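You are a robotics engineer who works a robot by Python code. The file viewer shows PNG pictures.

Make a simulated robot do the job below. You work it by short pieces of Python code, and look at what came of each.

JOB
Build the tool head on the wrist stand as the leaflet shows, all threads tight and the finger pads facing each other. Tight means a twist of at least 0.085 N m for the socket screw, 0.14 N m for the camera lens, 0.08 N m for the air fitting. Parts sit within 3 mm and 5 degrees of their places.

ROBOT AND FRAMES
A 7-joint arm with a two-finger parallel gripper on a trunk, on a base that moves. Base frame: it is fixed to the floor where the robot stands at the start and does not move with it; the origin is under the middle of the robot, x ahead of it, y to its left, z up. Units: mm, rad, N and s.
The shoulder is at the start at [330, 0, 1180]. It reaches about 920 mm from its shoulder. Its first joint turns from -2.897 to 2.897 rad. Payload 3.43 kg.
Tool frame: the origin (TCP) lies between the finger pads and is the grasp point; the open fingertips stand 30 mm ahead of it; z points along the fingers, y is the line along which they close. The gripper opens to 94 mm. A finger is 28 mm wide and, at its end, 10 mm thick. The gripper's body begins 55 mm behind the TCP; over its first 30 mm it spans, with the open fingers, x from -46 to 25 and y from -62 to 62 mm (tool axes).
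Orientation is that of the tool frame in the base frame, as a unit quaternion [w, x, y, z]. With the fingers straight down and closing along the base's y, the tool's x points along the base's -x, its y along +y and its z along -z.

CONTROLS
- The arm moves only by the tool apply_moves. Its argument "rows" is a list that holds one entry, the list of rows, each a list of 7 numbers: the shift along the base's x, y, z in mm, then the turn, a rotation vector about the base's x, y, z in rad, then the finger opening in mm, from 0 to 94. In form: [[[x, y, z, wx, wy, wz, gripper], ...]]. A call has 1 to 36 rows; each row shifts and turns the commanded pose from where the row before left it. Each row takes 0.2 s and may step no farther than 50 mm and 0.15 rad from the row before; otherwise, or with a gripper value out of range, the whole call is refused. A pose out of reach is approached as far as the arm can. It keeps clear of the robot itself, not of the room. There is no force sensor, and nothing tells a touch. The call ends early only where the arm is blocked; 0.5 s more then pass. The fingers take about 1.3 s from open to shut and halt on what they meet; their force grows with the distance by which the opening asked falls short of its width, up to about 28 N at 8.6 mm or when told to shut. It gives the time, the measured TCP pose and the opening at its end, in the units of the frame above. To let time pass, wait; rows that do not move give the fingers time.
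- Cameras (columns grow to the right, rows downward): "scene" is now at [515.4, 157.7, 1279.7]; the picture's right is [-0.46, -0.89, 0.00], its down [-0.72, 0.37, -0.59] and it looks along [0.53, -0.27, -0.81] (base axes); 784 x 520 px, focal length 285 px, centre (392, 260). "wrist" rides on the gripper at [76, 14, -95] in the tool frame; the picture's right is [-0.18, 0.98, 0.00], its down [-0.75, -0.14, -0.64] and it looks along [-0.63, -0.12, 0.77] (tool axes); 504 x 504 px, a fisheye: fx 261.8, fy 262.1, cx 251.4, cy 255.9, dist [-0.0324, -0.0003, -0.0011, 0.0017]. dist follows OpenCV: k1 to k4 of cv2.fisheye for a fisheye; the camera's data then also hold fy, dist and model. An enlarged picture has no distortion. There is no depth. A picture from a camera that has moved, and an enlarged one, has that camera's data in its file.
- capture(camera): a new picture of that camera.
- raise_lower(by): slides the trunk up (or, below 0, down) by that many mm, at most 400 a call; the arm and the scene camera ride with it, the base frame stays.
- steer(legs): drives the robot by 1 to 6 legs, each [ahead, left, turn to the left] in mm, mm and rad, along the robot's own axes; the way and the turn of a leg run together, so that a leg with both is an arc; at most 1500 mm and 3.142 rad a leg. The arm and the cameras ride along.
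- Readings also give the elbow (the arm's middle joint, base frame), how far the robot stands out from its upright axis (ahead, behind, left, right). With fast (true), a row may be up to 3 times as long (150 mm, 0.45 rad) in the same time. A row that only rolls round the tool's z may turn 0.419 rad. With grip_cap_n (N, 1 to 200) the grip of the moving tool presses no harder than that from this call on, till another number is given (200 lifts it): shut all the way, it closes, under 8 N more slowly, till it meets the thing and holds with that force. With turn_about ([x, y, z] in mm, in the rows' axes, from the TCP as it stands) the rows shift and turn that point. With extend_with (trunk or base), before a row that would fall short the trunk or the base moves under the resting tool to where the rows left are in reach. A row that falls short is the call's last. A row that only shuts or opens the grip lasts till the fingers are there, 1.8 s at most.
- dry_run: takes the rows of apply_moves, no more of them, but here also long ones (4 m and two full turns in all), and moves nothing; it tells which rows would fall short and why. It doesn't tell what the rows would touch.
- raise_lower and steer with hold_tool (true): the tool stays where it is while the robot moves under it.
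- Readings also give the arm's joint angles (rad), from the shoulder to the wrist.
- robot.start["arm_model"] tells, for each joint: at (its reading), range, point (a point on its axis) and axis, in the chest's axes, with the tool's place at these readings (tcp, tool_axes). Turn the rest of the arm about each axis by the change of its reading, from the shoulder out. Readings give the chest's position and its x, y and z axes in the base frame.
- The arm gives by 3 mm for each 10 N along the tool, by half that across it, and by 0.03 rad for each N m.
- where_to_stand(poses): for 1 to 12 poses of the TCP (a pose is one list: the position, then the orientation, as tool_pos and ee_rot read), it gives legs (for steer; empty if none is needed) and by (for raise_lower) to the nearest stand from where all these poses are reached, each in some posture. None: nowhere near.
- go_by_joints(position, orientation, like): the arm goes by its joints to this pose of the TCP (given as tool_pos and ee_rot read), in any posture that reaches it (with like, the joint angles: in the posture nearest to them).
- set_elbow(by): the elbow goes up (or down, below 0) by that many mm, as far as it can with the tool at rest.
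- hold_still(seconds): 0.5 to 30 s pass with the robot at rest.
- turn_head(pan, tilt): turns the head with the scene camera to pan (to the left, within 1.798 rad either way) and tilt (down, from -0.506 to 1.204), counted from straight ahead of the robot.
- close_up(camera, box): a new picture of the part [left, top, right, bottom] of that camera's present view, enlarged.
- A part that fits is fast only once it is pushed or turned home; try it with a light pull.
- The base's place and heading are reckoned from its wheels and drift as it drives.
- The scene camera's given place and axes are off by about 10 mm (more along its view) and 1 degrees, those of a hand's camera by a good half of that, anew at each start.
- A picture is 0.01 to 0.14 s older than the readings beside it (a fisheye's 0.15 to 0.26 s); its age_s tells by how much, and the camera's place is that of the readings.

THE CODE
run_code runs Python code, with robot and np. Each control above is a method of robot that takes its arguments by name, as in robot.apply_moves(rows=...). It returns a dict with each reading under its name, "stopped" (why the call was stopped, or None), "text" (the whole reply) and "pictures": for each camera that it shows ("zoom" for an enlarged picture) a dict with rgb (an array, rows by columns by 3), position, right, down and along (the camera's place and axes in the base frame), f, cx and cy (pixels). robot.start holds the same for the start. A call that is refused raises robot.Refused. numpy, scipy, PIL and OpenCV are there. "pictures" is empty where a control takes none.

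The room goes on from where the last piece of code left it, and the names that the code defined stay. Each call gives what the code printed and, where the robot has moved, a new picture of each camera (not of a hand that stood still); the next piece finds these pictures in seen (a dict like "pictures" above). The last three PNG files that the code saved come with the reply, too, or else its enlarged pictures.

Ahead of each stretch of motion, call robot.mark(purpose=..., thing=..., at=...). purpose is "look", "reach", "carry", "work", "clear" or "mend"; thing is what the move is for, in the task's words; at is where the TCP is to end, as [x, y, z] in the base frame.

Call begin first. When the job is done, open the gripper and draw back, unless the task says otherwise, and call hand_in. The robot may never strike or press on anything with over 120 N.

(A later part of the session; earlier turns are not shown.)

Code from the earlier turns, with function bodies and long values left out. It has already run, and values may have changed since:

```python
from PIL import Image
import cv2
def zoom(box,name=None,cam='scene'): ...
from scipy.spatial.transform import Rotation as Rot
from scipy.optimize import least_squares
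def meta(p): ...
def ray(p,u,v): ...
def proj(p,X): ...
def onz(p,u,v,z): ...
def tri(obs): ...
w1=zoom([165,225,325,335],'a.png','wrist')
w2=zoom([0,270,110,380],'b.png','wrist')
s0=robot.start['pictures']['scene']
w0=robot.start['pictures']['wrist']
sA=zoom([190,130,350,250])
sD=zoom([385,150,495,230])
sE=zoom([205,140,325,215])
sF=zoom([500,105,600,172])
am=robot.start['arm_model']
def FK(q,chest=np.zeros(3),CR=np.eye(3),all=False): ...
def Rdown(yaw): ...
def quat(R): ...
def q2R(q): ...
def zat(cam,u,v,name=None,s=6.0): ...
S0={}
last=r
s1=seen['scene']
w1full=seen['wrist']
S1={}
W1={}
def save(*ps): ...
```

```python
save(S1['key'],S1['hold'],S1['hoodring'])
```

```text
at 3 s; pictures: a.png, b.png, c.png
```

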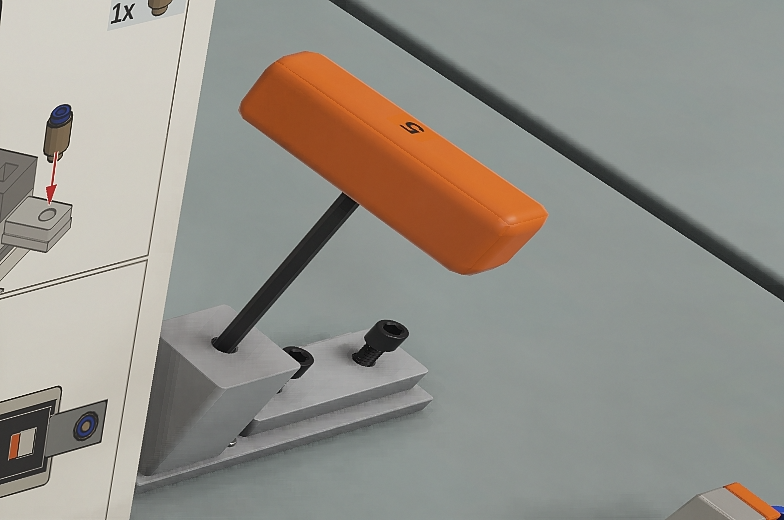

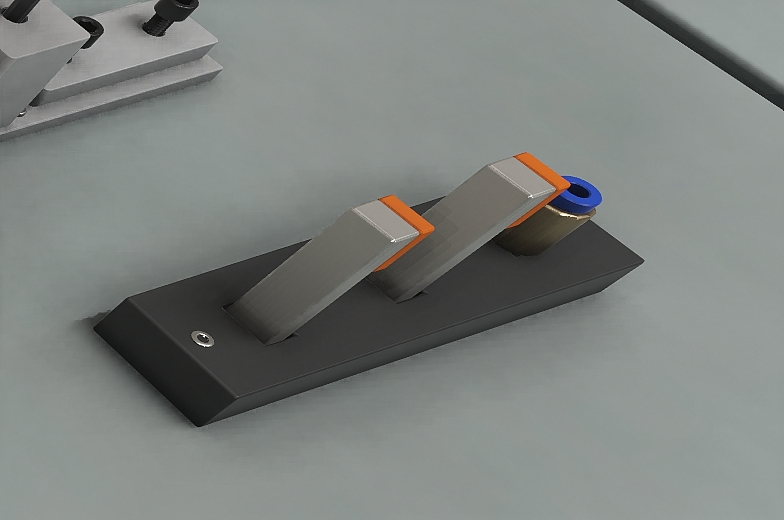

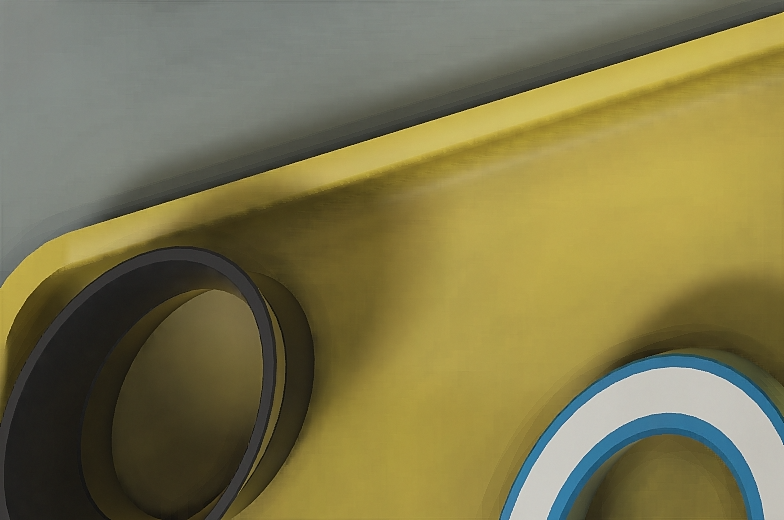

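```python
OBS=[]  # (meta, landmark, u, v, sigma)
def camof(p): 
    if 'cam' in p: return p['cam']
    return 'scene' if (p['rgb'].shape[1]==784) else 'wrist'
def add(p,sig=1.2,**kw):
    m=meta(p); m['cam']=camof(p)
    for k,(u,v) in kw.items(): OBS.append((m,k,u,v,sig))
def pid(m): return (m['cam'],)+tuple(np.round(m['position'],1))+tuple(np.round(m['right'],3))
CAL=dict(scene=np.zeros(6),wrist=np.zeros(6)); ODO=np.zeros(3); PE={}; LM={}
def corr(p,cal=None,odo=None,pe=None):
    cam=camof(p); c=(CAL if cal is None else cal)[cam]
    A=np.c_[p['right'],p['down'],p['along']]
    U,_,Vt=np.linalg.svd(A); A=U@Vt
    pos=np.array(p['position'],float)+A@c[:3]; A=A@Rot.from_rotvec(c[3:]).as_matrix()
    if p['position'][0]<520 and abs(p['position'][1]-(157.7 if cam=='scene' else 316.2))<0.2:
        o=ODO if odo is None else odo
        Rz=Rot.from_rotvec([0,0,o[2]]).as_matrix(); pos=Rz@pos+[o[0],o[1],0]; A=Rz@A
    if pe is not None:
        pos=pos+pe[:3]; A=Rot.from_rotvec(pe[3:]).as_matrix()@A
    q=dict(p); q.update(position=pos,right=A[:,0],down=A[:,1],along=A[:,2],cam=cam); return q
HPLANES=[]  # groups of landmarks at one height
def BA(verbose=True,sp=0.3,sr=0.0008):
    global ODO
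    names=sorted({o[1] for o in OBS}); cnt={n:len({pid(o[0]) for o in OBS if o[1]==n}) for n in names}
    names=[n for n in names if cnt[n]>=2]; obs=[o for o in OBS if o[1] in names]
    pids=sorted({pid(o[0]) for o in obs})
    for n in names:
        if n not in LM: LM[n]=tri([(corr(o[0]),o[2],o[3]) for o in obs if o[1]==n])[0]
    groups={}
    for o in obs: groups.setdefault(id(o[0]),[]).append(o)
    x0=np.r_[CAL['scene'],CAL['wrist'],ODO,np.concatenate([PE.get(k,np.zeros(6)) for k in pids]),np.concatenate([LM[n] for n in names])]
    ni={n:i for i,n in enumerate(names)}; pi={k:i for i,k in enumerate(pids)}
    def un(x):
        return dict(scene=x[:6],wrist=x[6:12]),x[12:15],x[15:15+6*len(pids)].reshape(-1,6),x[15+6*len(pids):].reshape(-1,3)
    gl=[(g[0][0],pi[pid(g[0][0])],[ni[o[1]] for o in g],np.array([o[2:4] for o in g],float),np.array([o[4] for o in g]),g) for g in groups.values()]
    def res(x):
        cal,odo,pe,L=un(x); out=[]
        for m,k,idx,uv,sg,g in gl:
            out.append(((np.atleast_2d(proj(corr(m,cal,odo,pe[k]),L[idx]))-uv)/sg[:,None]).ravel())
        out+= [cal['scene']/[7,7,10,.012,.012,.012],cal['wrist']/[4,4,6,.007,.007,.007],odo/[4,4,.008],(pe/[sp,sp,sp,sr,sr,sr]).ravel()]
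        for h in HPLANES:
            z=L[[ni[n] for n in h if n in ni],2]
            if len(z)>1: out.append((z-z.mean())/0.1)
        return np.concatenate(out)
    s=least_squares(res,x0,x_scale='jac',loss='soft_l1',f_scale=2.0)
    cal,odo,pe,L=un(s.x); CAL.update(cal); ODO=odo
    for k in pids: PE[k]=pe[pi[k]]
    for n in names: LM[n]=L[ni[n]]
    C=np.linalg.pinv(s.jac.T@s.jac); sd=np.sqrt(np.diag(C)); scal,sodo,spe,sL=un(sd)
    if verbose:
        print('cost',round(2*s.cost,1),'dof',len(s.fun)-len(s.x))
        for c in cal: print(c,cal[c][:3],cal[c][3:]*1000,'sd',scal[c][:3],scal[c][3:]*1000)
        print('odo',odo)
        if verbose>1 or verbose is True:
            for n in names: print('%-10s'%n,LM[n],sL[ni[n]])
        for m,k,idx,uv,sg,g in gl:
            e=np.atleast_2d(proj(corr(m,cal,odo,pe[k]),L[idx]))-uv
            for o,ee in zip(g,e):
                if np.hypot(*ee)>2.5*o[4]: print('  bad',o[1],m['cam'],m['position'],o[2:4],ee)
add(sE,pC=(376,238),pFar=(375,206),pNear=(377,271),pDow=(315,250),camH=(505,341))
add(S1['plate'],pC=(399.5,250),pFar=(395,195),pNear=(405,307),pDow=(324,268))
add(W1['plate'],pC=(244,254),pFar=(248,298),pNear=(241,207),pDow=(310,255))
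add(sD,hFar=(355,95),hNear=(406,169),boss=(381,111),pin=(444,104),bBL=(177,224),bFL=(281,411),bFR=(552,342))
add(S1['stand'],hFar=(425,68),hNear=(533,213),boss=(494,122),pin=(566,102),bBL=(110,137),bFL=(320,483),bFR=(653,357))
add(W1['stand'],hNear=(206,298),hFar=(258,357),boss=(221,333),pin=(193,332),bFR=(191,223),bFL=(331,219),bBL=(420,353))
add(S0['grip'],gH=(533,234),gL=(269,218),gR=(387,205)); add(S1['grip'],gH=(583,226),gL=(205,279),gR=(387,252))
add(W1['grip'],gH=(184,271),gR=(275,301),gL=(378,320)); add(w1,gH=(54,248),gL=(162,282),gR=(110,277))
add(S1['cam'],camH=(419,225),camB=(447,404)); add(W1['cam'],camH=(206,309),camB=(236,148)); add(sE,camB=(533,502)); add(w1,camB=(202,351))
add(S0['key'],key5=(348,105),keyH=(278,314),s2=(431,319),s1=(352,335),fit=(660,416),hsR=(679,455)); add(S1['key'],key5=(412,128),keyH=(224,345),s2=(392,329))
add(S1['hold'],fit=(579,189),hsL=(203,338),f1=(385,220),f2=(521,176)); add(sF,hsL=(260,381),f1=(382,233),f2=(524,201),fit=(623,242),hsR=(646,291),s1=(224,136),s2=(325,116),keyH=(128,107))
add(w2,sig=1.5,fit=(221,174),s1=(325,207),s2=(299,208),hsL=(316,160)); add(W1['stand'],hsL=(14,367),s2=(34,483))
add(sA,lens=(138,89)); add(S1['lens'],lens=(304,159))
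HPLANES+=[['pC','pFar','pNear','pDow'],['hFar','hNear'],['bBL','bFL','bFR','bBR'],['gL','gR'],['s1','s2'],['f1','f2'],['hsL','hsR']]
BA()
```

```text
cost 36.2 dof 98
scene [ -1.753  -0.903 -14.986] [ -5.199 -10.03   12.776] sd [3.826 3.695 5.892] [2.757 4.958 5.563]
wrist [-0.806 -0.591  4.085] [-8.783  2.806 -3.936] sd [3.546 3.508 5.866] [2.564 5.213 5.536]
odo [-0.026  3.495 -0.004]
bBL        [943.64  -92.558 880.509] [5.23  5.868 7.123]
bFL        [850.863 -77.435 880.501] [5.01  5.692 7.122]
bFR        [ 836.074 -169.754  880.505] [5.246 6.614 7.125]
boss       [ 889.543 -130.8    947.353] [5.171 6.129 6.669]
camB       [992.981 167.55  869.318] [5.019 4.289 7.062]
camH       [1020.781  156.482  909.094] [5.158 4.287 6.751]
f1         [ 890.986 -434.619  926.438] [6.201 9.272 7.398]
f2         [ 883.194 -484.119  926.444] [6.388 9.883 7.402]
fit        [ 875.006 -532.508  903.856] [ 6.586 10.439  7.727]
gH         [841.285 107.173 889.624] [4.676 4.405 6.864]
gL         [866.232 175.586 909.899] [4.626 4.091 6.682]
gR         [854.457 143.702 909.916] [4.639 4.203 6.682]
hFar       [ 908.305 -134.065  939.626] [5.218 6.168 6.71 ]
hNear      [ 870.801 -127.911  939.616] [5.137 6.094 6.71 ]
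hsL        [ 894.572 -412.901  881.973] [6.132 9.12  7.614]
key5       [1000.093 -440.72   993.107] [6.529 9.422 6.973]
keyH       [1000.961 -442.47   911.368] [6.557 9.483 7.477]
lens       [1227.578  265.691  915.33 ] [6.94  4.597 6.927]
pC         [1135.131  181.728  880.892] [5.916 4.478 6.989]
pDow       [1139.262  202.194  880.884] [5.943 4.442 6.989]
pFar       [1153.801  177.866  880.886] [6.067 4.533 6.99 ]
pNear      [1116.48   185.605  880.888] [5.772 4.426 6.989]
pin        [ 886.185 -151.352  944.476] [5.222 6.321 6.713]
s1         [ 994.289 -486.3    893.541] [6.743 9.956 7.784]
s2         [ 987.424 -525.455  893.542] [ 6.829 10.429  7.783]
at 3 s; pictures: none, as the robot has not moved
```

```python
fa=zoom([70,200,210,350],None,'wrist'); fb=zoom([315,170,465,330],None,'wrist'); fs=zoom([0,280,230,450],None,'scene')
save(fa,fb,fs)
print(meta(fa),meta(fb))
```

```text
{'position': array([ 833.7,  298. , 1247.2]), 'right': array([0.186, 0.983, 0.   ]), 'down': array([ 0.753, -0.142,  0.643]), 'along': array([ 0.631, -0.12 , -0.766]), 'f': 673.3, 'cx': 611.4, 'cy': 183.4, 'age_s': 0.226} {'position': array([ 833.7,  298. , 1247.2]), 'right': array([0.186, 0.983, 0.   ]), 'down': array([ 0.753, -0.142,  0.643]), 'along': array([ 0.631, -0.12 , -0.766]), 'f': 542.6, 'cx': -134.8, 'cy': 271.4, 'age_s': 0.226}
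at 3 s; pictures: a.png, b.png, c.png
```

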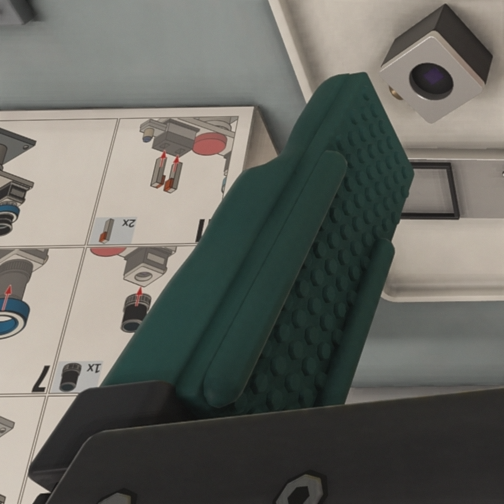

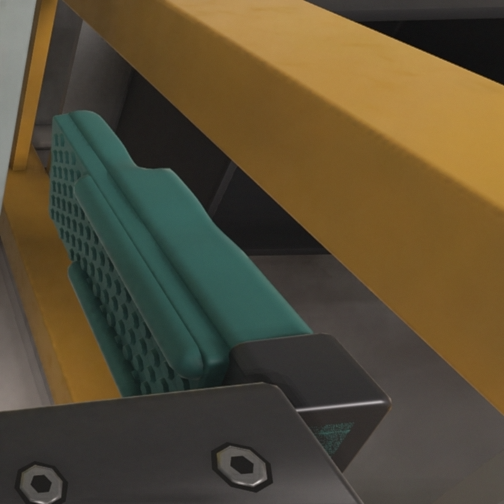

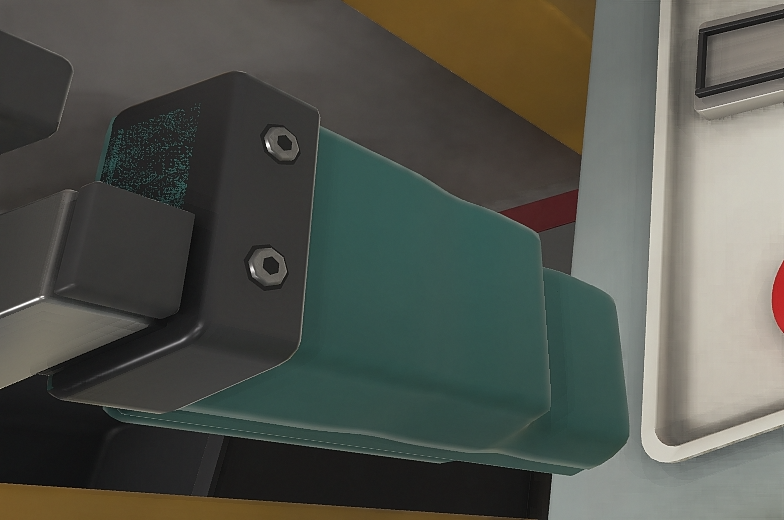

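```python
def axes(p):
    A=np.c_[p['right'],p['down'],p['along']]; U,_,Vt=np.linalg.svd(A); return U@Vt
Rt0=np.array(am['tool_axes']).T; Rt0=np.array(robot.start['chest axes']).T@Rt0
print(Rt0)
for rr,w in ((robot.start,w0),(last,w1full)):
    Rt=q2R(rr['ee_rot']); print(Rt.T@(w['position']-np.array(rr['tool_pos']))); print(Rt.T@axes(w))
ACT=Rt0.T@axes(w0); U,_,Vt=np.linalg.svd(ACT); ACT=U@Vt; PCT=Rt0.T@(w0['position']-np.array(robot.start['tool_pos'])); print(ACT,PCT)
def intool(p,calib=True):
    q=dict(p); c=CAL['wrist'] if calib else np.zeros(6)
    A=ACT@Rot.from_rotvec(c[3:]).as_matrix()
    q.update(position=PCT+ACT@c[:3],right=A[:,0],down=A[:,1],along=A[:,2]); return q
def onplane(p,u,v,ax,val):
    o,d=ray(p,u,v); return o+d*(val-o[ax])/d[ax]
for cal in (False,True):
    for p,uv,y in ((fa,(366,72),-47),(fa,(414,172),-47),(fb,(53,116),47),(fb,(51,212),47)):
        print(cal,onplane(intool(p,cal),*uv,1,y),onplane(intool(p,cal),*uv,2,30))
```

```text
[[-1.     0.002  0.001]
 [ 0.002  1.    -0.001]
 [-0.001 -0.001 -1.   ]]
[ 76.031  15.458 -95.131]
[[-0.184 -0.754 -0.63 ]
 [ 0.983 -0.142 -0.117]
 [-0.002 -0.641  0.767]]
[ 76.129  14.456 -96.129]
[[-0.184 -0.753 -0.632]
 [ 0.983 -0.142 -0.117]
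 [-0.002 -0.642  0.766]]
[[-0.184 -0.755 -0.63 ]
 [ 0.983 -0.142 -0.117]
 [-0.001 -0.641  0.768]] [ 75.971  15.549 -95.165]
False [ 15.407 -47.     25.731] [ 13.269 -49.209  30.   ]
False [-11.37  -47.     25.645] [-14.518 -49.255  30.   ]
False [18.939 47.    18.402] [13.115 50.212 30.   ]
False [-5.852 47.    17.12 ] [-15.238  50.608  30.   ]
True [ 13.216 -47.     26.419] [ 11.373 -48.861  30.   ]
True [-13.254 -47.     26.353] [-15.95  -48.896  30.   ]
True [14.053 47.    25.57 ] [11.788 48.234 30.   ]
True [-11.29   47.     23.576] [-16.045  48.82   30.   ]
at 3 s; pictures: none, as the robot has not moved
```

```python
def T(*obs): 
    X,e=tri([(corr(p),u,v) for p,(u,v) in obs]); return X,np.round(e,2)
def Z(p,uv,z): return onz(corr(p),uv[0],uv[1],z)
print('leaf TL',T((s0,(307,18)),(s1,(372,90))),'BL',T((s0,(345,180)),(s1,(408,291))),'BR',T((s0,(506,145)),(s1,(611,233))),'back',T((s0,(329,137)),(s1,(376,215))))
print('TR',Z(s1,(641,46),1118))
def pframe(c,d):
    d=np.array([d[0],d[1],0.]); d/=np.linalg.norm(d); return np.array(c),np.c_[d,np.cross([0,0,1],d),[0,0,1]]
c,Rp=pframe(LM['pC'],LM['pDow']-LM['pC'])
for nm,p,uv,dz in (('edge near',S1['plate'],(400,335),0),('edge near2',S1['plate'],(700,260),0),('edge far',S1['plate'],(400,170),0),('end L',S1['lens'],(322,375),0),('end R',sE,(690,185),0),('end L2',sE,(47,330),0),
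   ('sq',S1['plate'],(571,126),5),('sq',S1['plate'],(739,88),5),('sq',S1['plate'],(774,226),5),('sq',S1['plate'],(597,268),5),('lg',S1['plate'],(248,219),5),('lg',S1['plate'],(254,340),5),('lg',S1['lens'],(322,378),5),('lg',S1['lens'],(316,502),5),
   ('pin',S1['plate'],(337,212),5),('pin',S1['plate'],(450,185),5),('pin',S1['plate'],(461,278),5),('pin',S1['plate'],(345,307),5),
   ('holeedge',S1['plate'],(361,258),0),('holeedge',S1['plate'],(438,242),0),('dow',S1['plate'],(311,270),0),('dow',S1['plate'],(337,266),0)):
    print(nm,Rp.T@(Z(p,uv,c[2]+dz)-c))
print('thick',Rp.T@(T((S1['plate'],(597,276)),(sE,(530,252)),(W1['plate'],(68,192)))[0]-c))
for dz in (-10,-12,-14): print(dz,Rp.T@(Z(S1['plate'],(400,354),c[2]+dz)-c),Rp.T@(Z(sE,(400,315),c[2]+dz)-c),Rp.T@(Z(W1['plate'],(250,162),c[2]+dz)-c))
```

```text
leaf TL (array([1191.757,   -8.134, 1127.977]), array([0.52, 0.52])) BL (array([1042.944,   15.668,  866.351]), array([1.04, 1.04])) BR (array([ 970.568, -399.877,  867.452]), array([1.13, 1.13])) back (array([1233.211,  -14.536,  866.061]), array([0.93, 0.93]))
TR [1139.274 -459.689 1118.   ]
edge near [ 2.022 27.935  0.   ]
edge near2 [-80.764  27.883  -0.   ]
edge far [ -2.446 -26.877   0.   ]
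end L [109.019 -24.035  -0.   ]
end R [-110.224    1.752    0.   ]
end L2 [109.079  16.741   0.   ]
sq [-52.994 -24.43    5.   ]
sq [-102.803  -23.904    5.   ]
sq [-102.833   26.049    5.   ]
sq [-53.202  25.446   5.   ]
lg [ 39.128 -18.519   5.   ]
lg [38.801 21.418  5.   ]
lg [106.491 -19.266   5.   ]
lg [106.08   19.955   5.   ]
pin [ 14.77  -13.707   5.   ]
pin [-16.899 -13.762   5.   ]
pin [-16.777  17.95    5.   ]
pin [14.557 18.102  5.   ]
holeedge [10.564  0.127 -0.   ]
holeedge [-10.764   1.006   0.   ]
dow [24.314  0.095  0.   ]
dow [17.223  0.853  0.   ]
thick [-52.217  25.264   1.377]
-10 [  4.869  27.682 -10.   ] [ -3.586  30.929 -10.   ] [  2.505  28.458 -10.   ]
-12 [  5.343  26.459 -12.   ] [ -2.935  28.182 -12.   ] [  2.231  26.914 -12.   ]
-14 [  5.817  25.235 -14.   ] [ -2.285  25.435 -14.   ] [  1.957  25.37  -14.   ]
at 3 s; pictures: none, as the robot has not moved
```

```python
from scipy.interpolate import CubicSpline, PchipInterpolator
D=np.deg2rad
def Rtool(w): return axes(w)@ACT.T
CMD=dict(p=np.array(last['tool_pos'],float),yaw=0.0,g=94.0,tilt=np.zeros(3))
_e=Rot.from_matrix(Rtool(w1full)@Rdown(0).T).as_rotvec(); print('start rot err',_e)
LOG=[]
def plan(wps,v=38.,wv=0.14,gv=12.,minrows=2,ease=True):
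    # wps: list of (x,y,z,yaw_deg,opening); one flowing path through all of them
    W=[np.r_[CMD['p'],CMD['yaw'],CMD['g']]]
    for w in wps: W.append(np.array([w[0],w[1],w[2],D(w[3]),w[4]],float))
    W=np.array(W); d=np.diff(W,axis=0)
    seg=np.maximum(np.maximum(np.linalg.norm(d[:,:3],axis=1)/v,np.abs(d[:,3])/wv),1e-3)
    t=np.r_[0,np.cumsum(seg)]
    f=PchipInterpolator(t,W,axis=0) if len(W)>2 else (lambda s: W[0]+np.outer(np.asarray(s)/t[-1],d[0]))
    ss=np.linspace(0,t[-1],600); Q=f(ss); dq=np.diff(Q,axis=0)
    L=np.r_[0,np.cumsum(np.maximum(np.maximum(np.linalg.norm(dq[:,:3],axis=1)/v,np.abs(dq[:,3])/wv),np.abs(dq[:,4])/gv)+1e-9)]
    n=max(minrows,int(np.ceil(L[-1]))+(2 if ease and L[-1]>2 else 0))
    wgt=np.ones(n)
    if ease and n>=5: wgt[[0,-1]]=0.35; wgt[[1,-2]]=0.75
    u=np.r_[0,np.cumsum(wgt)]/wgt.sum()*L[-1]
    Q=f(np.interp(u,L,ss)); Q[-1]=W[-1]
    return [[float(x) for x in (*(Q[i+1,:3]-Q[i,:3]),0,0,Q[i+1,3]-Q[i,3],np.clip(Q[i+1,4],0,94))] for i in range(n)]
def status(r):
    w=r['pictures'].get('wrist') if r.get('pictures') else None
    R=Rtool(w) if w is not None else q2R(r['ee_rot'])
    e=Rot.from_matrix(R@Rdown(CMD['yaw']).T).as_rotvec()
    pc=(w['position']-R@PCT) if w is not None else np.array(r['tool_pos'])
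    print('t %.1f'%r['clock'],'cmd',np.round(CMD['p'],2),'yaw %.2f'%np.rad2deg(CMD['yaw']),'| tool-cmd',np.round(r['tool_pos']-CMD['p'],1),'viacam',np.round(pc-CMD['p'],1),'rot mrad',np.round(e*1000,1),'open',r['opening'],'q',r['joint angles'],'elbow',r['elbow'],'stopped',r['stopped'])
    LOG.append((r['clock'],CMD['p'].copy(),CMD['yaw'],np.array(r['tool_pos']),pc,e,r['opening']))
def send(rows,**kw):
    global last
    for i in range(0,len(rows),36):
        ch=rows[i:i+36]
        r=robot.apply_moves(rows=[ch],**kw); last=r
        a=np.array(ch); CMD['p']=CMD['p']+a[:,:3].sum(0); CMD['yaw']+=a[:,5].sum(); CMD['g']=a[-1,6]
        status(r)
        if r['stopped']: print(r['text']); break
    return r
def go(*wps,v=38.,wv=0.14,minrows=2,ease=True,**kw): return send(plan(wps,v=v,wv=wv,minrows=minrows,ease=ease),**kw)
def dry(*wps,**k):
    rows=plan(wps,**k); print(len(rows),'rows'); r=robot.dry_run(rows=[rows[:36]]); print(r['text'])
def mark(p,t,at): robot.mark(purpose=p,thing=t,at=[float(x) for x in at[:3]])
dry((1135,182,965,78.6,74))
```

```text
start rot err [-0.001 -0.002 -0.002]
12 rows
would fall short: row 4, 5, 6, 7, 8, 9, 10, 11, 12 (row 4: the arm would meet the robot's body; short by 24.0 mm and 0.105 rad; another posture of the arm reaches the last pose; with extend_with the robot looks for a place from which the rows are in reach)
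at 3 s; pictures: scene, wrist
```

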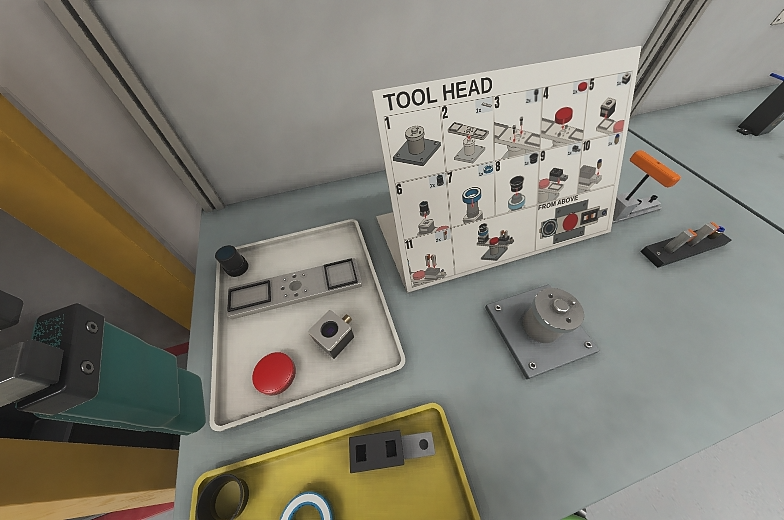

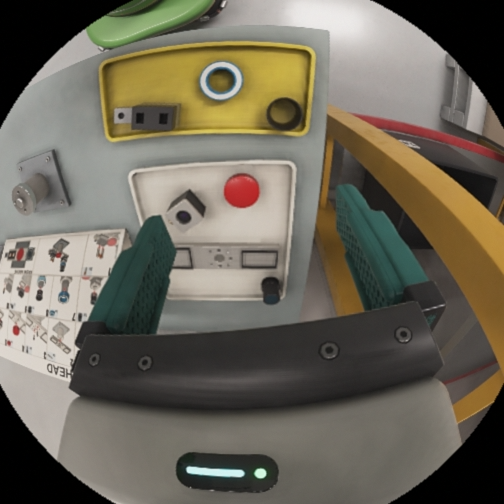

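```python
def dryl(wps,h=0):
    p=CMD['p'].copy(); y=CMD['yaw']; rows=[]
    if h: rows.append([0,0,-float(h),0,0,0,50.]); 
    for w in wps:
        dy=D(w[3])-y; n=int(abs(dy)//2.5)+1; dp=(np.array(w[:3],float)-p)/n
        for i in range(n): rows.append([*map(float,dp),0,0,float(dy/n),50.])
        p=np.array(w[:3],float); y=D(w[3])
    try:
        r=robot.dry_run(rows=[rows]); return len(rows),r['text']
    except robot.Refused as e: return 'refused',str(e)
for h in (100,150,200):
    print('h',h)
    print(' plate',dryl([(1135,182,965,78.6),(1135,182,901,78.6),(1130,182,980,78.6),(930,120,1020,-10),(889,-131,1020,-99),(889,-131,970,-99),(889,-131,1140,-99),(987,-525,1050,-8),(987,-525,915,-8),(1000,-441,1130,-8)],h))
    print(' lens',dryl([(1228,266,1000,0),(1228,266,920,0),(1228,266,1000,0),(950,150,1080,0),(902,-54,1080,0),(902,-54,1130,-90),(889,308,1000,0),(889,308,910,0),(838,240,910,0),(860,160,915,70),(860,160,1050,70),(878,-203,1050,80)],h))
```

```text
h 100
 plate (11, 'every row is in reach')
 lens (13, 'would fall short: row 13 (row 13: joint 6, 7 at its end (1 is at the shoulder); short by 93.0 mm and 0.035 rad; another posture of the arm reaches the last pose; with extend_with the robot looks for a place from which the rows are in reach)')
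h 150
 plate (11, 'every row is in reach')
 lens (13, 'would fall short: row 13 (row 13: joint 6, 7 at its end (1 is at the shoulder); short by 43.0 mm and 0.017 rad; another posture of the arm reaches the last pose; with extend_with the robot looks for a place from which the rows are in reach)')
h 200
 plate (11, 'every row is in reach')
 lens (13, 'every row is in reach')
at 3 s; pictures: scene, wrist
```

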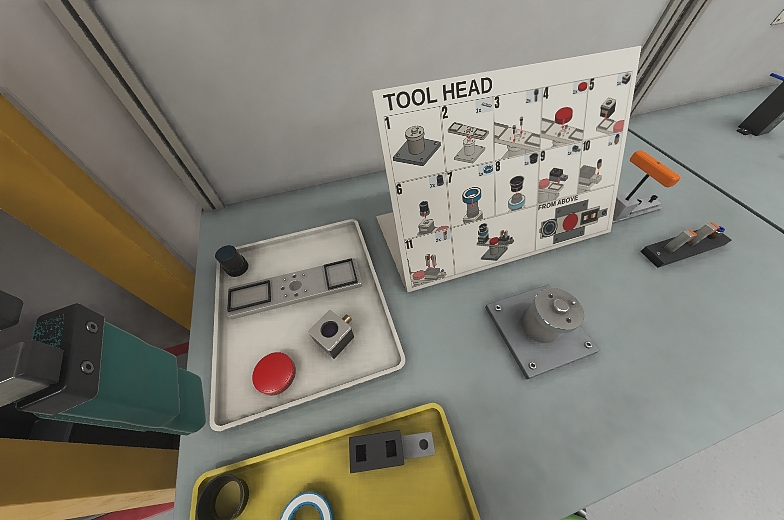

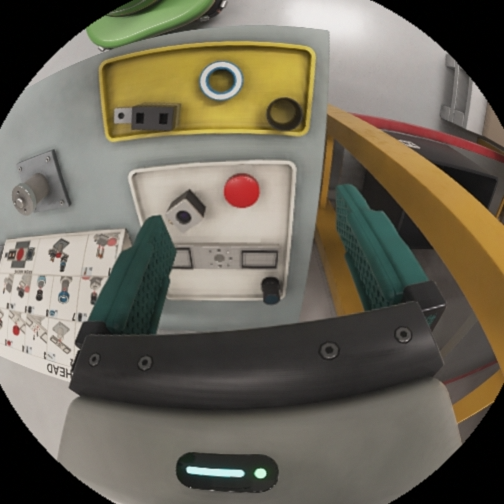

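```python
mark('reach','adapter plate',[910,283,1151])
r=robot.raise_lower(by=195,hold_tool=True); last=r; print(r['text'])
CMD['p']=np.array(r['tool_pos'],float)
dry((1135,182,965,78.6,74))
```

```text
clock: 6.7
tool_pos: [910.2, 281.6, 1151.6]
ee_rot: [0.0, 0.001, 1.0, -0.001]
opening: 94.0
joint angles: [-1.857, 1.3, 1.421, 1.984, -1.379, -1.81, -0.082]
elbow: [590.2, 338.5, 1283.0]
trunk travel left (down, up): [-570.0, 40.0]
robot x, y, heading: [324.0, -15.4, -0.001]
stands out: [629.0, 450.0, 442.0, 294.0]
chest position: [658.5, -17.5, 1377.6]
chest axes: [[1.0, -0.0003, -0.0002], [0.0003, 1.0, -0.0002], [0.0002, 0.0002, 1.0]]
head pan, tilt: [-0.473, 0.937]
12 rows
every row is in reach
at 7 s; pictures: scene, wrist
```

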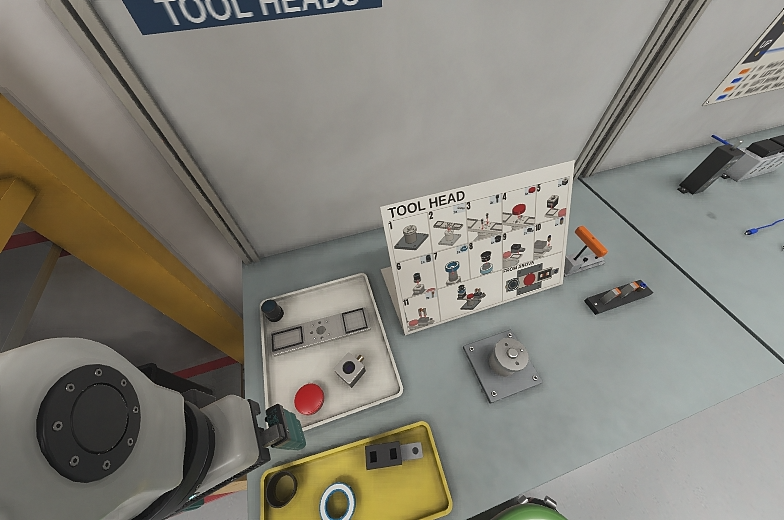

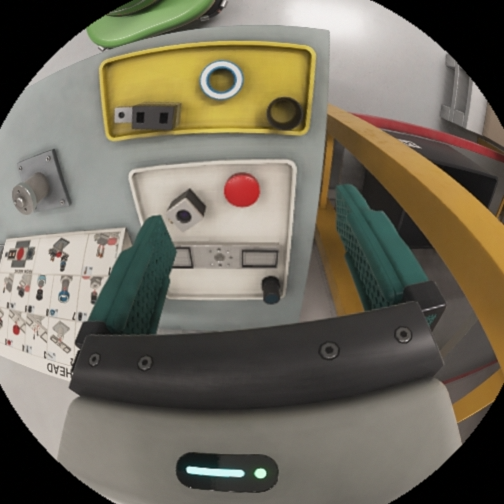

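```python
s2=seen['scene']; print(meta(s2)); print(meta(seen['wrist']))
def zX(cam,X,name=None,s=6.0,src=None):
    u,v=proj(corr(seen[cam] if src is None else src),X)
    W,H=(784,520) if cam=='scene' else (504,504)
    u=np.clip(u,W/s/2,W-W/s/2); v=np.clip(v,H/s/2,H-H/s/2)
    return zat(cam,u,v,name,s)
S2={k:zX('scene',LM[n]) for k,n in dict(plate='pC',stand='boss',grip='gR',cam='camH',hold='f1',key='keyH').items()}
S2['ring']=zat('scene',310,476)
mark('reach','adapter plate',[1135,182,901])
r=go((1135,182,965,78.6,74))
```

```text
{'position': array([ 843. ,  139.9, 1477.4]), 'right': array([-0.456, -0.89 ,  0.   ]), 'down': array([-0.718,  0.368, -0.592]), 'along': array([ 0.526, -0.27 , -0.806]), 'f': 284.7, 'cx': 392.0, 'cy': 260.0, 'age_s': 0.075}
{'position': array([ 834.6,  296.3, 1246. ]), 'right': array([ 0.185,  0.983, -0.002]), 'down': array([ 0.753, -0.14 ,  0.643]), 'along': array([ 0.632, -0.121, -0.765]), 'f': 261.8, 'cx': 251.4, 'cy': 255.9, 'fy': 262.1, 'dist': array([-0.032, -0.   , -0.001,  0.002]), 'model': 'fisheye', 'age_s': 0.232}
t 10.0 cmd [1135.  182.  965.] yaw 78.60 | tool-cmd [-0.4  0.3 -2.3] viacam [-0.4  0.3 -2.3] rot mrad [ 1.3 -1.5 -0.8] open 74.1 q [-1.18, 1.038, 1.456, 1.368, -1.026, -1.567, -1.529] elbow [813.4, 265.4, 1187.8] stopped None
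at 10 s; pictures: scene, wrist, 076_zoom.png, 077_zoom.png, 078_zoom.png
```

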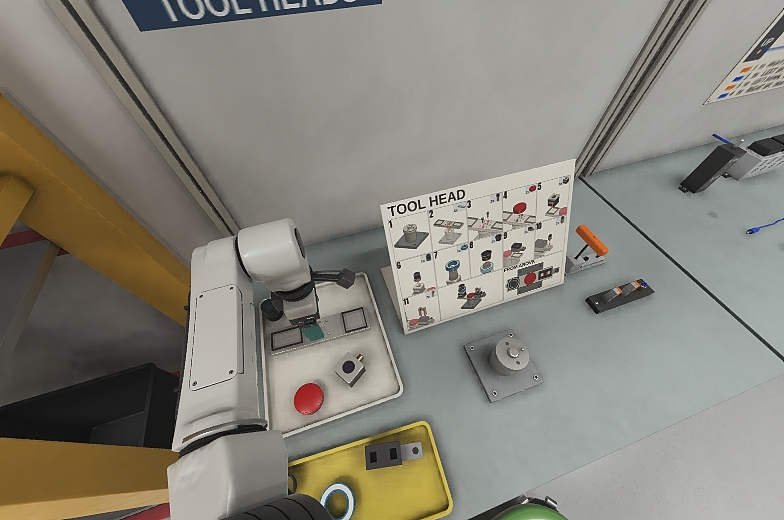

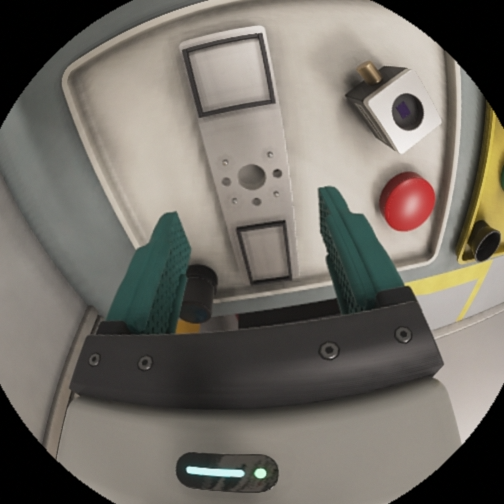

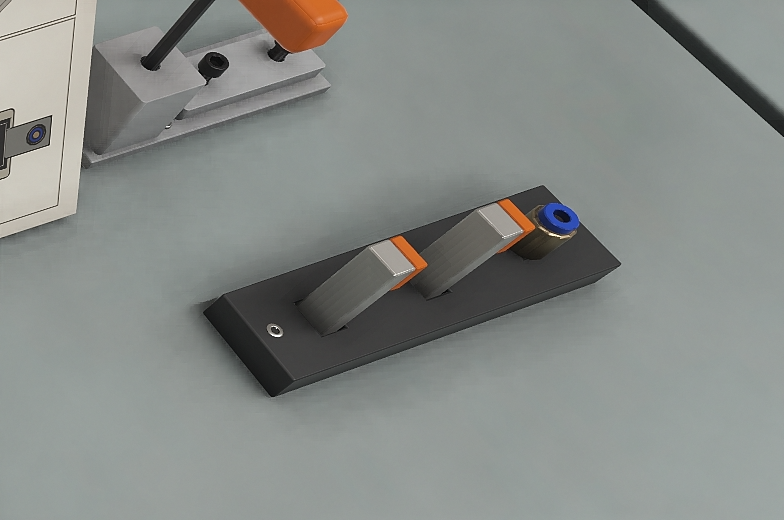

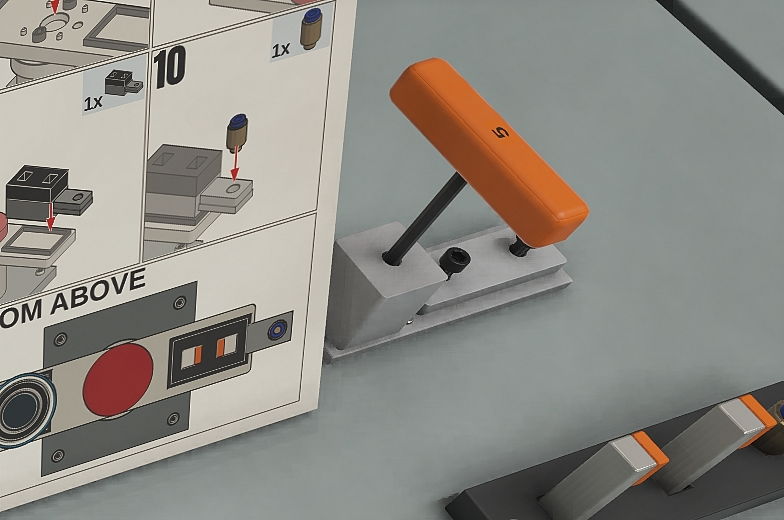

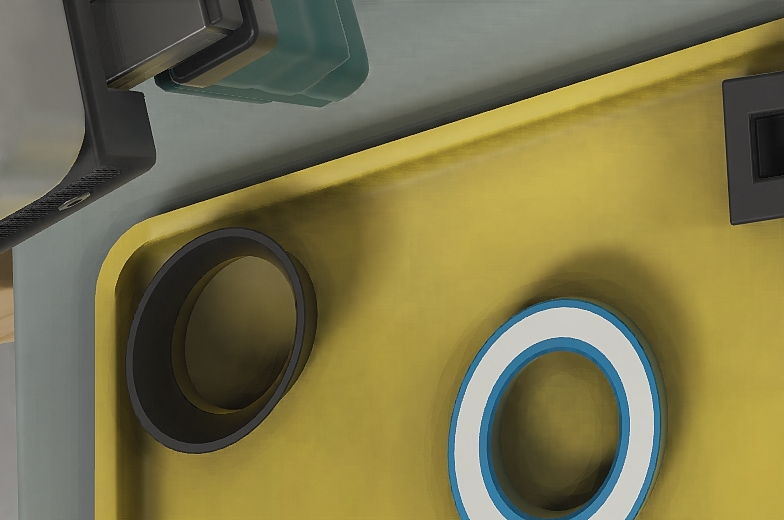

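```python
from scipy.ndimage import map_coordinates, gaussian_filter
def cp(p):
    m=dict(p); m['cam']=camof(p); return corr(m,pe=PE.get(pid(m)))
def ortho(q,c,half,res=0.1,ex=(0,-1,0),ey=(-1,0,0)):
    # q: corrected picture; plane through c spanned by ex (right) and ey (down)
    n=int(2*half/res); g=(np.arange(n)-n/2)*res
    X=np.array(c)+g[None,:,None]*np.array(ex,float)+g[:,None,None]*np.array(ey,float)
    uv=proj(q,X.reshape(-1,3)).reshape(n,n,2).astype(np.float32)
    return cv2.remap(q['rgb'],uv[...,0],uv[...,1],cv2.INTER_CUBIC)
def circ(c,r,n=90,a0=0,a1=360):
    a=D(np.linspace(a0,a1,n)); return np.array(c)+r*np.c_[np.cos(a),np.sin(a),0*a]
def fitc(q,c,r,w=1.0,sign=0,arc=(0,360),fixr=False,it=3,sm=0.8):
    im=gaussian_filter(q['rgb'].astype(float),(sm,sm,0)); c=np.array(c,float)
    for k in range(it):
        a=D(np.linspace(arc[0],arc[1],90,endpoint=False)); rr=r+np.linspace(-w,w,61); dirs=np.c_[np.cos(a),np.sin(a),0*a]
        X=c+rr[None,:,None]*dirs[:,None,:]; uv=proj(q,X.reshape(-1,3))
        pr=np.stack([map_coordinates(im[...,j],[uv[:,1],uv[:,0]],order=1,mode='nearest') for j in range(3)],-1).reshape(len(a),-1,3)
        g=np.gradient(pr,axis=1); g=np.linalg.norm(g,axis=2) if sign==0 else sign*g.sum(2)
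        i=np.argmax(g[:,1:-1],1)+1; pts=(c+rr[i][:,None]*dirs)[:,:2]
        f=lambda x: np.linalg.norm(pts-x[:2],axis=1)-(r if fixr else x[2])
        s=least_squares(f,[c[0],c[1],r],loss='cauchy',f_scale=max(0.05,w/12))
        c[:2]=s.x[:2]; r=r if fixr else s.x[2]; w=max(w*0.6,0.35)
    return c,float(r),float(np.median(np.abs(s.fun)))
def draw(q,*curves,scale=1,cols=((255,0,0),(0,255,0),(0,160,255),(255,0,255),(255,255,0))):
    im=cv2.resize(q['rgb'],None,fx=scale,fy=scale,interpolation=cv2.INTER_CUBIC) if scale!=1 else q['rgb'].copy()
    for i,cv in enumerate(curves):
        uv=np.atleast_2d(proj(q,cv)); uv=(uv+0.5)*scale-0.5
        for u,v in uv:
            if np.isfinite(u) and abs(u)<1e4 and abs(v)<1e4: cv2.circle(im,(int(round(u*16)),int(round(v*16))),10 if len(uv)>8 else 30,cols[i%len(cols)],-1,cv2.LINE_AA,4)
    return im
W2={k:zX('wrist',X,s=s) for k,X,s in (('plate',LM['pC'],6),('cam',LM['camH'],4),('cap',[1005,243,885],6))}
W2['full']=seen['wrist']
W2['fa']=zoom([130,190,214,274],None,'wrist'); W2['fb']=zoom([290,170,374,254],None,'wrist')
q=cp(W2['plate']); save(draw(q,circ(LM['pC'],10.6),*[circ(LM[n],3.5) for n in ('pFar','pNear','pDow')],scale=1.5),W2['cam'],np.hstack([W2['fa']['rgb'],W2['fb']['rgb']]))
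```

```text
at 10 s; pictures: a.png, b.png, c.png
```

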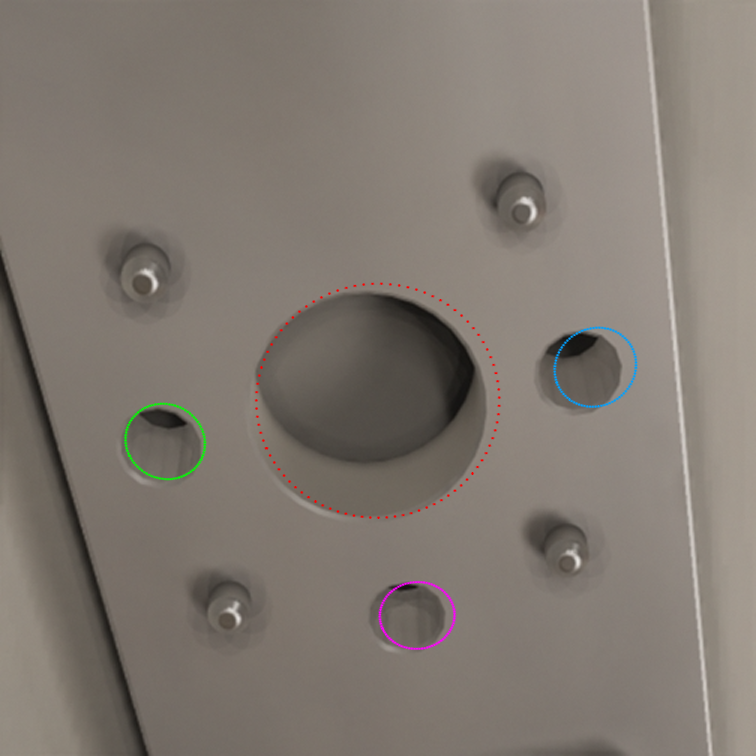

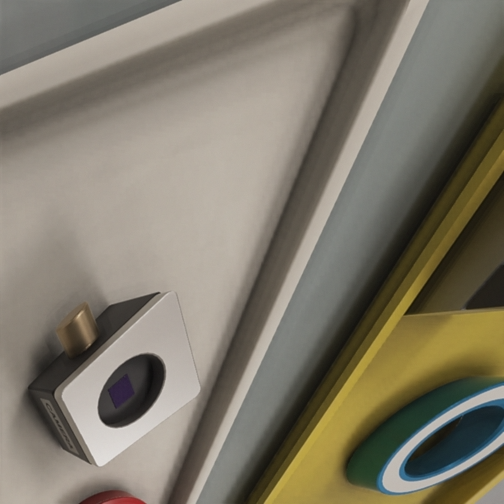

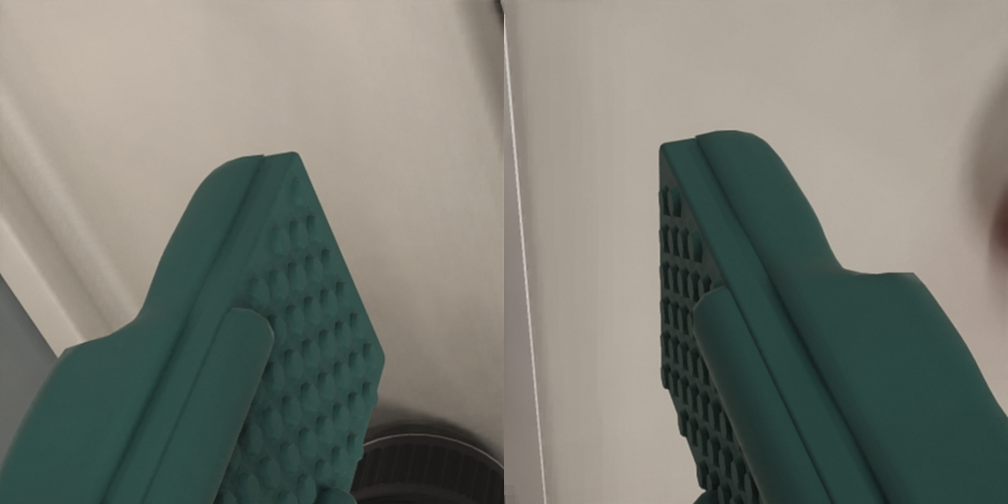

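```python
def ds(s,**kw): return {k:((u+.5)/s-.5,(v+.5)/s-.5) for k,(u,v) in kw.items()}
add(W2['plate'],**ds(1.5,pC=(367,406),pFar=(163,446),pNear=(580,371),pDow=(407,617)))
add(W2['cam'],sig=1.5,camH=(131,390))
add(S2['key'],key5=(500,133),keyH=(393,258),s1=(456,257)); add(S2['hold'],fit=(561,216),hsL=(275,330),f1=(393,258),f2=(499,221),s1=(214,63),keyH=(151,63))
FOBS=[(meta(fa),366,72,1,-1,94.),(meta(fa),414,172,-1,-1,94.),(meta(fb),53,116,1,1,94.),(meta(fb),51,212,-1,1,94.),
 (meta(W2['fa']),297,153,1,-1,74.05),(meta(W2['fa']),385,360,-1,-1,74.05),(meta(W2['fb']),157,144,1,1,74.05),(meta(W2['fb']),159,387,-1,1,74.05)]
FP=np.array([13.,1.,29.])
def fres(cal,fp):
    c=cal['wrist']; A=ACT@Rot.from_rotvec(c[3:]).as_matrix(); out=[]
    for m,u,v,sx,sy,op in FOBS:
        q=dict(m); q.update(position=PCT+ACT@c[:3],right=A[:,0],down=A[:,1],along=A[:,2])
        out.append((proj(q,[sx*fp[0],sy*(op/2+fp[1]),fp[2]])-[u,v])/(m['f']/130*0.25))
    return np.r_[np.concatenate(out),(fp-[13,1,29])/[1,1,0.7]]
def BA(verbose=1,sp=0.7,sr=0.0012,show=()):
    global ODO,FP
    names=sorted({o[1] for o in OBS}); cnt={n:len({pid(o[0]) for o in OBS if o[1]==n}) for n in names}
    names=[n for n in names if cnt[n]>=2]; obs=[o for o in OBS if o[1] in names]
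    pids=sorted({pid(o[0]) for o in obs})
    for n in names:
        if n not in LM: LM[n]=tri([(corr(o[0]),o[2],o[3]) for o in obs if o[1]==n])[0]
    groups={}
    for o in obs: groups.setdefault(id(o[0]),[]).append(o)
    x0=np.r_[CAL['scene'],CAL['wrist'],ODO,FP,np.concatenate([PE.get(k,np.zeros(6)) for k in pids]),np.concatenate([LM[n] for n in names])]
    ni={n:i for i,n in enumerate(names)}; pi={k:i for i,k in enumerate(pids)}
    def un(x): return dict(scene=x[:6],wrist=x[6:12]),x[12:15],x[15:18],x[18:18+6*len(pids)].reshape(-1,6),x[18+6*len(pids):].reshape(-1,3)
    gl=[(g[0][0],pi[pid(g[0][0])],[ni[o[1]] for o in g],np.array([o[2:4] for o in g],float),np.array([o[4] for o in g]),g) for g in groups.values()]
    def res(x):
        cal,odo,fp,pe,L=un(x); out=[]
        for m,k,idx,uv,sg,g in gl:
            out.append(((np.atleast_2d(proj(corr(m,cal,odo,pe[k]),L[idx]))-uv)/sg[:,None]).ravel())
        out+= [cal['scene']/[7,7,12,.012,.012,.012],cal['wrist']/[4,4,6,.007,.007,.007],odo/[4,4,.008],(pe/[sp,sp,sp,sr,sr,sr]).ravel(),fres(cal,fp)]
        for h in HPLANES:
            z=L[[ni[n] for n in h if n in ni],2]
            if len(z)>1: out.append((z-z.mean())/0.1)
        return np.concatenate(out)
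    s=least_squares(res,x0,x_scale='jac',loss='soft_l1',f_scale=2.0,max_nfev=15)
    cal,odo,FP,pe,L=un(s.x); CAL.update(cal); ODO=odo
    for k in pids: PE[k]=pe[pi[k]]
    for n in names: LM[n]=L[ni[n]]
    C=np.linalg.pinv(s.jac.T@s.jac); sd=np.sqrt(np.diag(C)); scal,sodo,sfp,spe,sL=un(sd)
    if verbose:
        print('cost',round(2*s.cost,1),'dof',len(s.fun)-len(s.x),'fp',FP)
        for c in cal: print(c,cal[c][:3],cal[c][3:]*1000,'sd',scal[c][:3],scal[c][3:]*1000)
        for n in names:
            if verbose>1 or n in show: print('%-10s'%n,LM[n],sL[ni[n]])
        for m,k,idx,uv,sg,g in gl:
            e=np.atleast_2d(proj(corr(m,cal,odo,pe[k]),L[idx]))-uv
            for o,ee in zip(g,e):
                if np.hypot(*ee)>2.5*o[4]: print('  bad',o[1],m['cam'],m['position'],o[2:4],ee)
BA(2); print(fres(CAL,FP)); 
for k,v in PE.items(): print(k[:4],v[:3],v[3:]*1000)
save(S2['plate'],S2['stand'],S2['grip'])
```

```text
cost 66.1 dof 142 fp [13.754  1.141 28.966]
scene [  0.33    0.037 -14.714] [ -7.128 -11.456  13.846] sd [1.262 1.354 2.276] [2.523 2.768 2.552]
wrist [-1.28  -1.639  3.616] [-6.105  4.212 -2.207] sd [0.475 0.586 1.818] [2.36  2.918 2.181]
bBL        [942.686 -94.526 876.147] [1.376 1.565 2.11 ]
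bFL        [849.32  -79.414 876.142] [1.455 1.518 2.108]
bFR        [ 834.422 -172.169  876.144] [1.626 1.917 2.113]
boss       [ 888.313 -133.233  943.355] [1.482 1.71  2.18 ]
camB       [992.504 167.32  865.1  ] [0.949 0.871 1.793]
camH       [1020.655  156.02   904.961] [0.894 0.831 1.612]
f1         [ 889.713 -438.563  921.738] [2.108 3.033 2.903]
f2         [ 881.852 -487.916  921.745] [2.212 3.298 2.907]
fit        [ 873.73  -536.68   898.836] [2.33  3.588 3.109]
gH         [839.648 106.399 885.761] [1.22  0.981 1.753]
gL         [864.802 175.253 906.217] [1.101 0.802 1.656]
gR         [852.936 143.131 906.233] [1.147 0.865 1.657]
hFar       [ 907.178 -136.46   935.582] [1.464 1.686 2.139]
hNear      [ 869.443 -130.324  935.574] [1.496 1.669 2.138]
hsL        [ 893.351 -416.557  877.051] [2.05  3.017 2.819]
key5       [ 999.558 -444.729  988.686] [2.147 3.074 2.946]
keyH       [1000.327 -446.47   906.448] [2.13  3.109 2.946]
lens       [1229.467  266.292  911.069] [2.167 1.143 2.359]
pC         [1135.872  181.503  876.527] [0.804 0.926 1.741]
pDow       [1140.097  202.31   876.534] [0.804 0.93  1.739]
pFar       [1154.411  177.913  876.558] [0.844 0.943 1.745]
pNear      [1117.2    185.504  876.522] [0.78  0.911 1.737]
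pin        [ 884.926 -153.88   940.434] [1.522 1.778 2.209]
s1         [ 992.971 -489.102  888.773] [2.238 3.306 3.081]
s2         [ 986.438 -528.923  888.758] [2.295 3.549 3.082]
[-0.688 -0.111  0.174  1.431  1.079  0.484 -1.083  0.784  0.112 -0.553  0.35  -0.342 -0.17   0.419 -0.043 -5.485  0.754  0.141 -0.048]
('scene', np.float64(515.4), np.float64(157.7), np.float64(1279.7)) [-0.294  0.095 -0.107] [-0.025  0.542  0.07 ]
('scene', np.float64(842.9), np.float64(139.8), np.float64(1279.8)) [ 0.264 -0.152  0.013] [ 0.695 -0.554  0.029]
('wrist', np.float64(506.2), np.float64(316.2), np.float64(1245.8)) [ 0.24  -0.015  0.41 ] [-0.157 -0.592 -0.175]
('wrist', np.float64(833.7), np.float64(298.0), np.float64(1247.2)) [ 0.01   0.08  -0.431] [0.21  0.131 0.689]
('scene', np.float64(843.0), np.float64(139.9), np.float64(1477.4)) [0.004 0.066 0.128] [-0.482  0.001 -0.135]
('wrist', np.float64(1107.2), np.float64(110.1), np.float64(1058.4)) [-0.225 -0.075 -0.016] [-0.109  0.188 -0.185]
at 10 s; pictures: a.png, b.png, c.png
```

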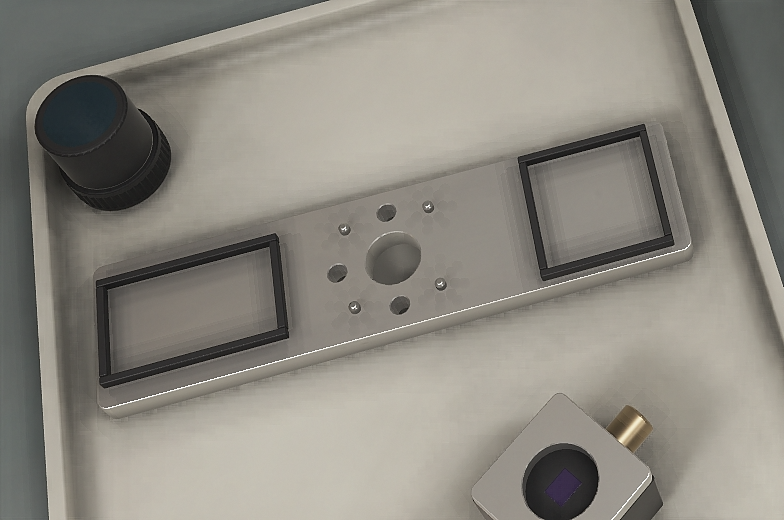

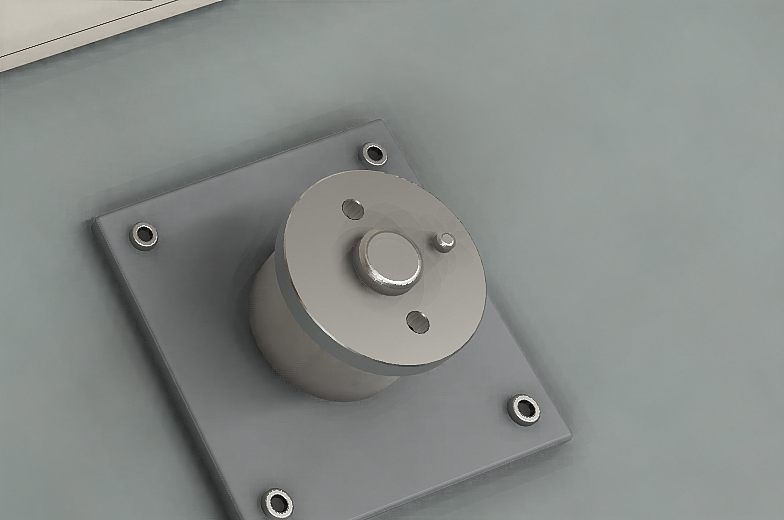

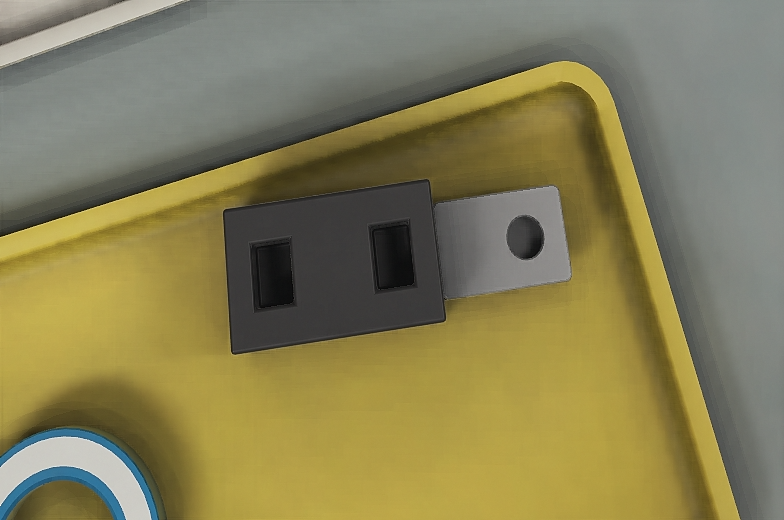

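```python
FOBS=[o for i,o in enumerate(FOBS) if i not in (3,7)]
add(S2['plate'],pC=(393.5,258.5),pFar=(386,213),pNear=(400,305),pDow=(337,273),camH=(561,482),lens=(81,113))
add(S2['stand'],hFar=(353,209),hNear=(418,321),boss=(393,257),pin=(446,239),bBL=(145,234),bFL=(278,503),bFR=(526,409),bBR=(375,153))
add(S2['grip'],gH=(525,237),gL=(273,274),gR=(393,256))
BA(1,show=('pC','boss','hFar'))
g=LM['pC']; zt=g[2]-9+30+1.5
mark('reach','adapter plate',[g[0],g[1],zt])
r=go((g[0],g[1]+0.2,zt,78.5,66),v=22)
```

```text
cost 55.2 dof 170 fp [13.574  1.049 28.97 ]
scene [  0.179  -0.315 -14.829] [ -8.208 -11.751  15.222] sd [1.209 1.358 2.205] [2.257 2.608 2.68 ]
wrist [-1.314 -1.509  3.801] [-6.114  4.622 -0.565] sd [0.441 0.588 1.748] [2.266 2.742 2.428]
boss       [ 888.241 -132.823  943.   ] [1.468 1.507 2.111]
hFar       [ 907.125 -136.046  935.194] [1.458 1.484 2.079]
pC         [1135.5    181.655  877.05 ] [0.82  0.885 1.714]
t 12.5 cmd [1135.5   181.85  899.55] yaw 78.50 | tool-cmd [-0.5  0.7 -0. ] viacam [-0.5  0.7 -0. ] rot mrad [ 2.2 -5.9  1. ] open 66.0 q [-1.157, 0.96, 1.485, 1.243, -0.962, -1.445, -1.466] elbow [812.3, 248.0, 1164.7] stopped None
at 12 s; pictures: scene, wrist
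```

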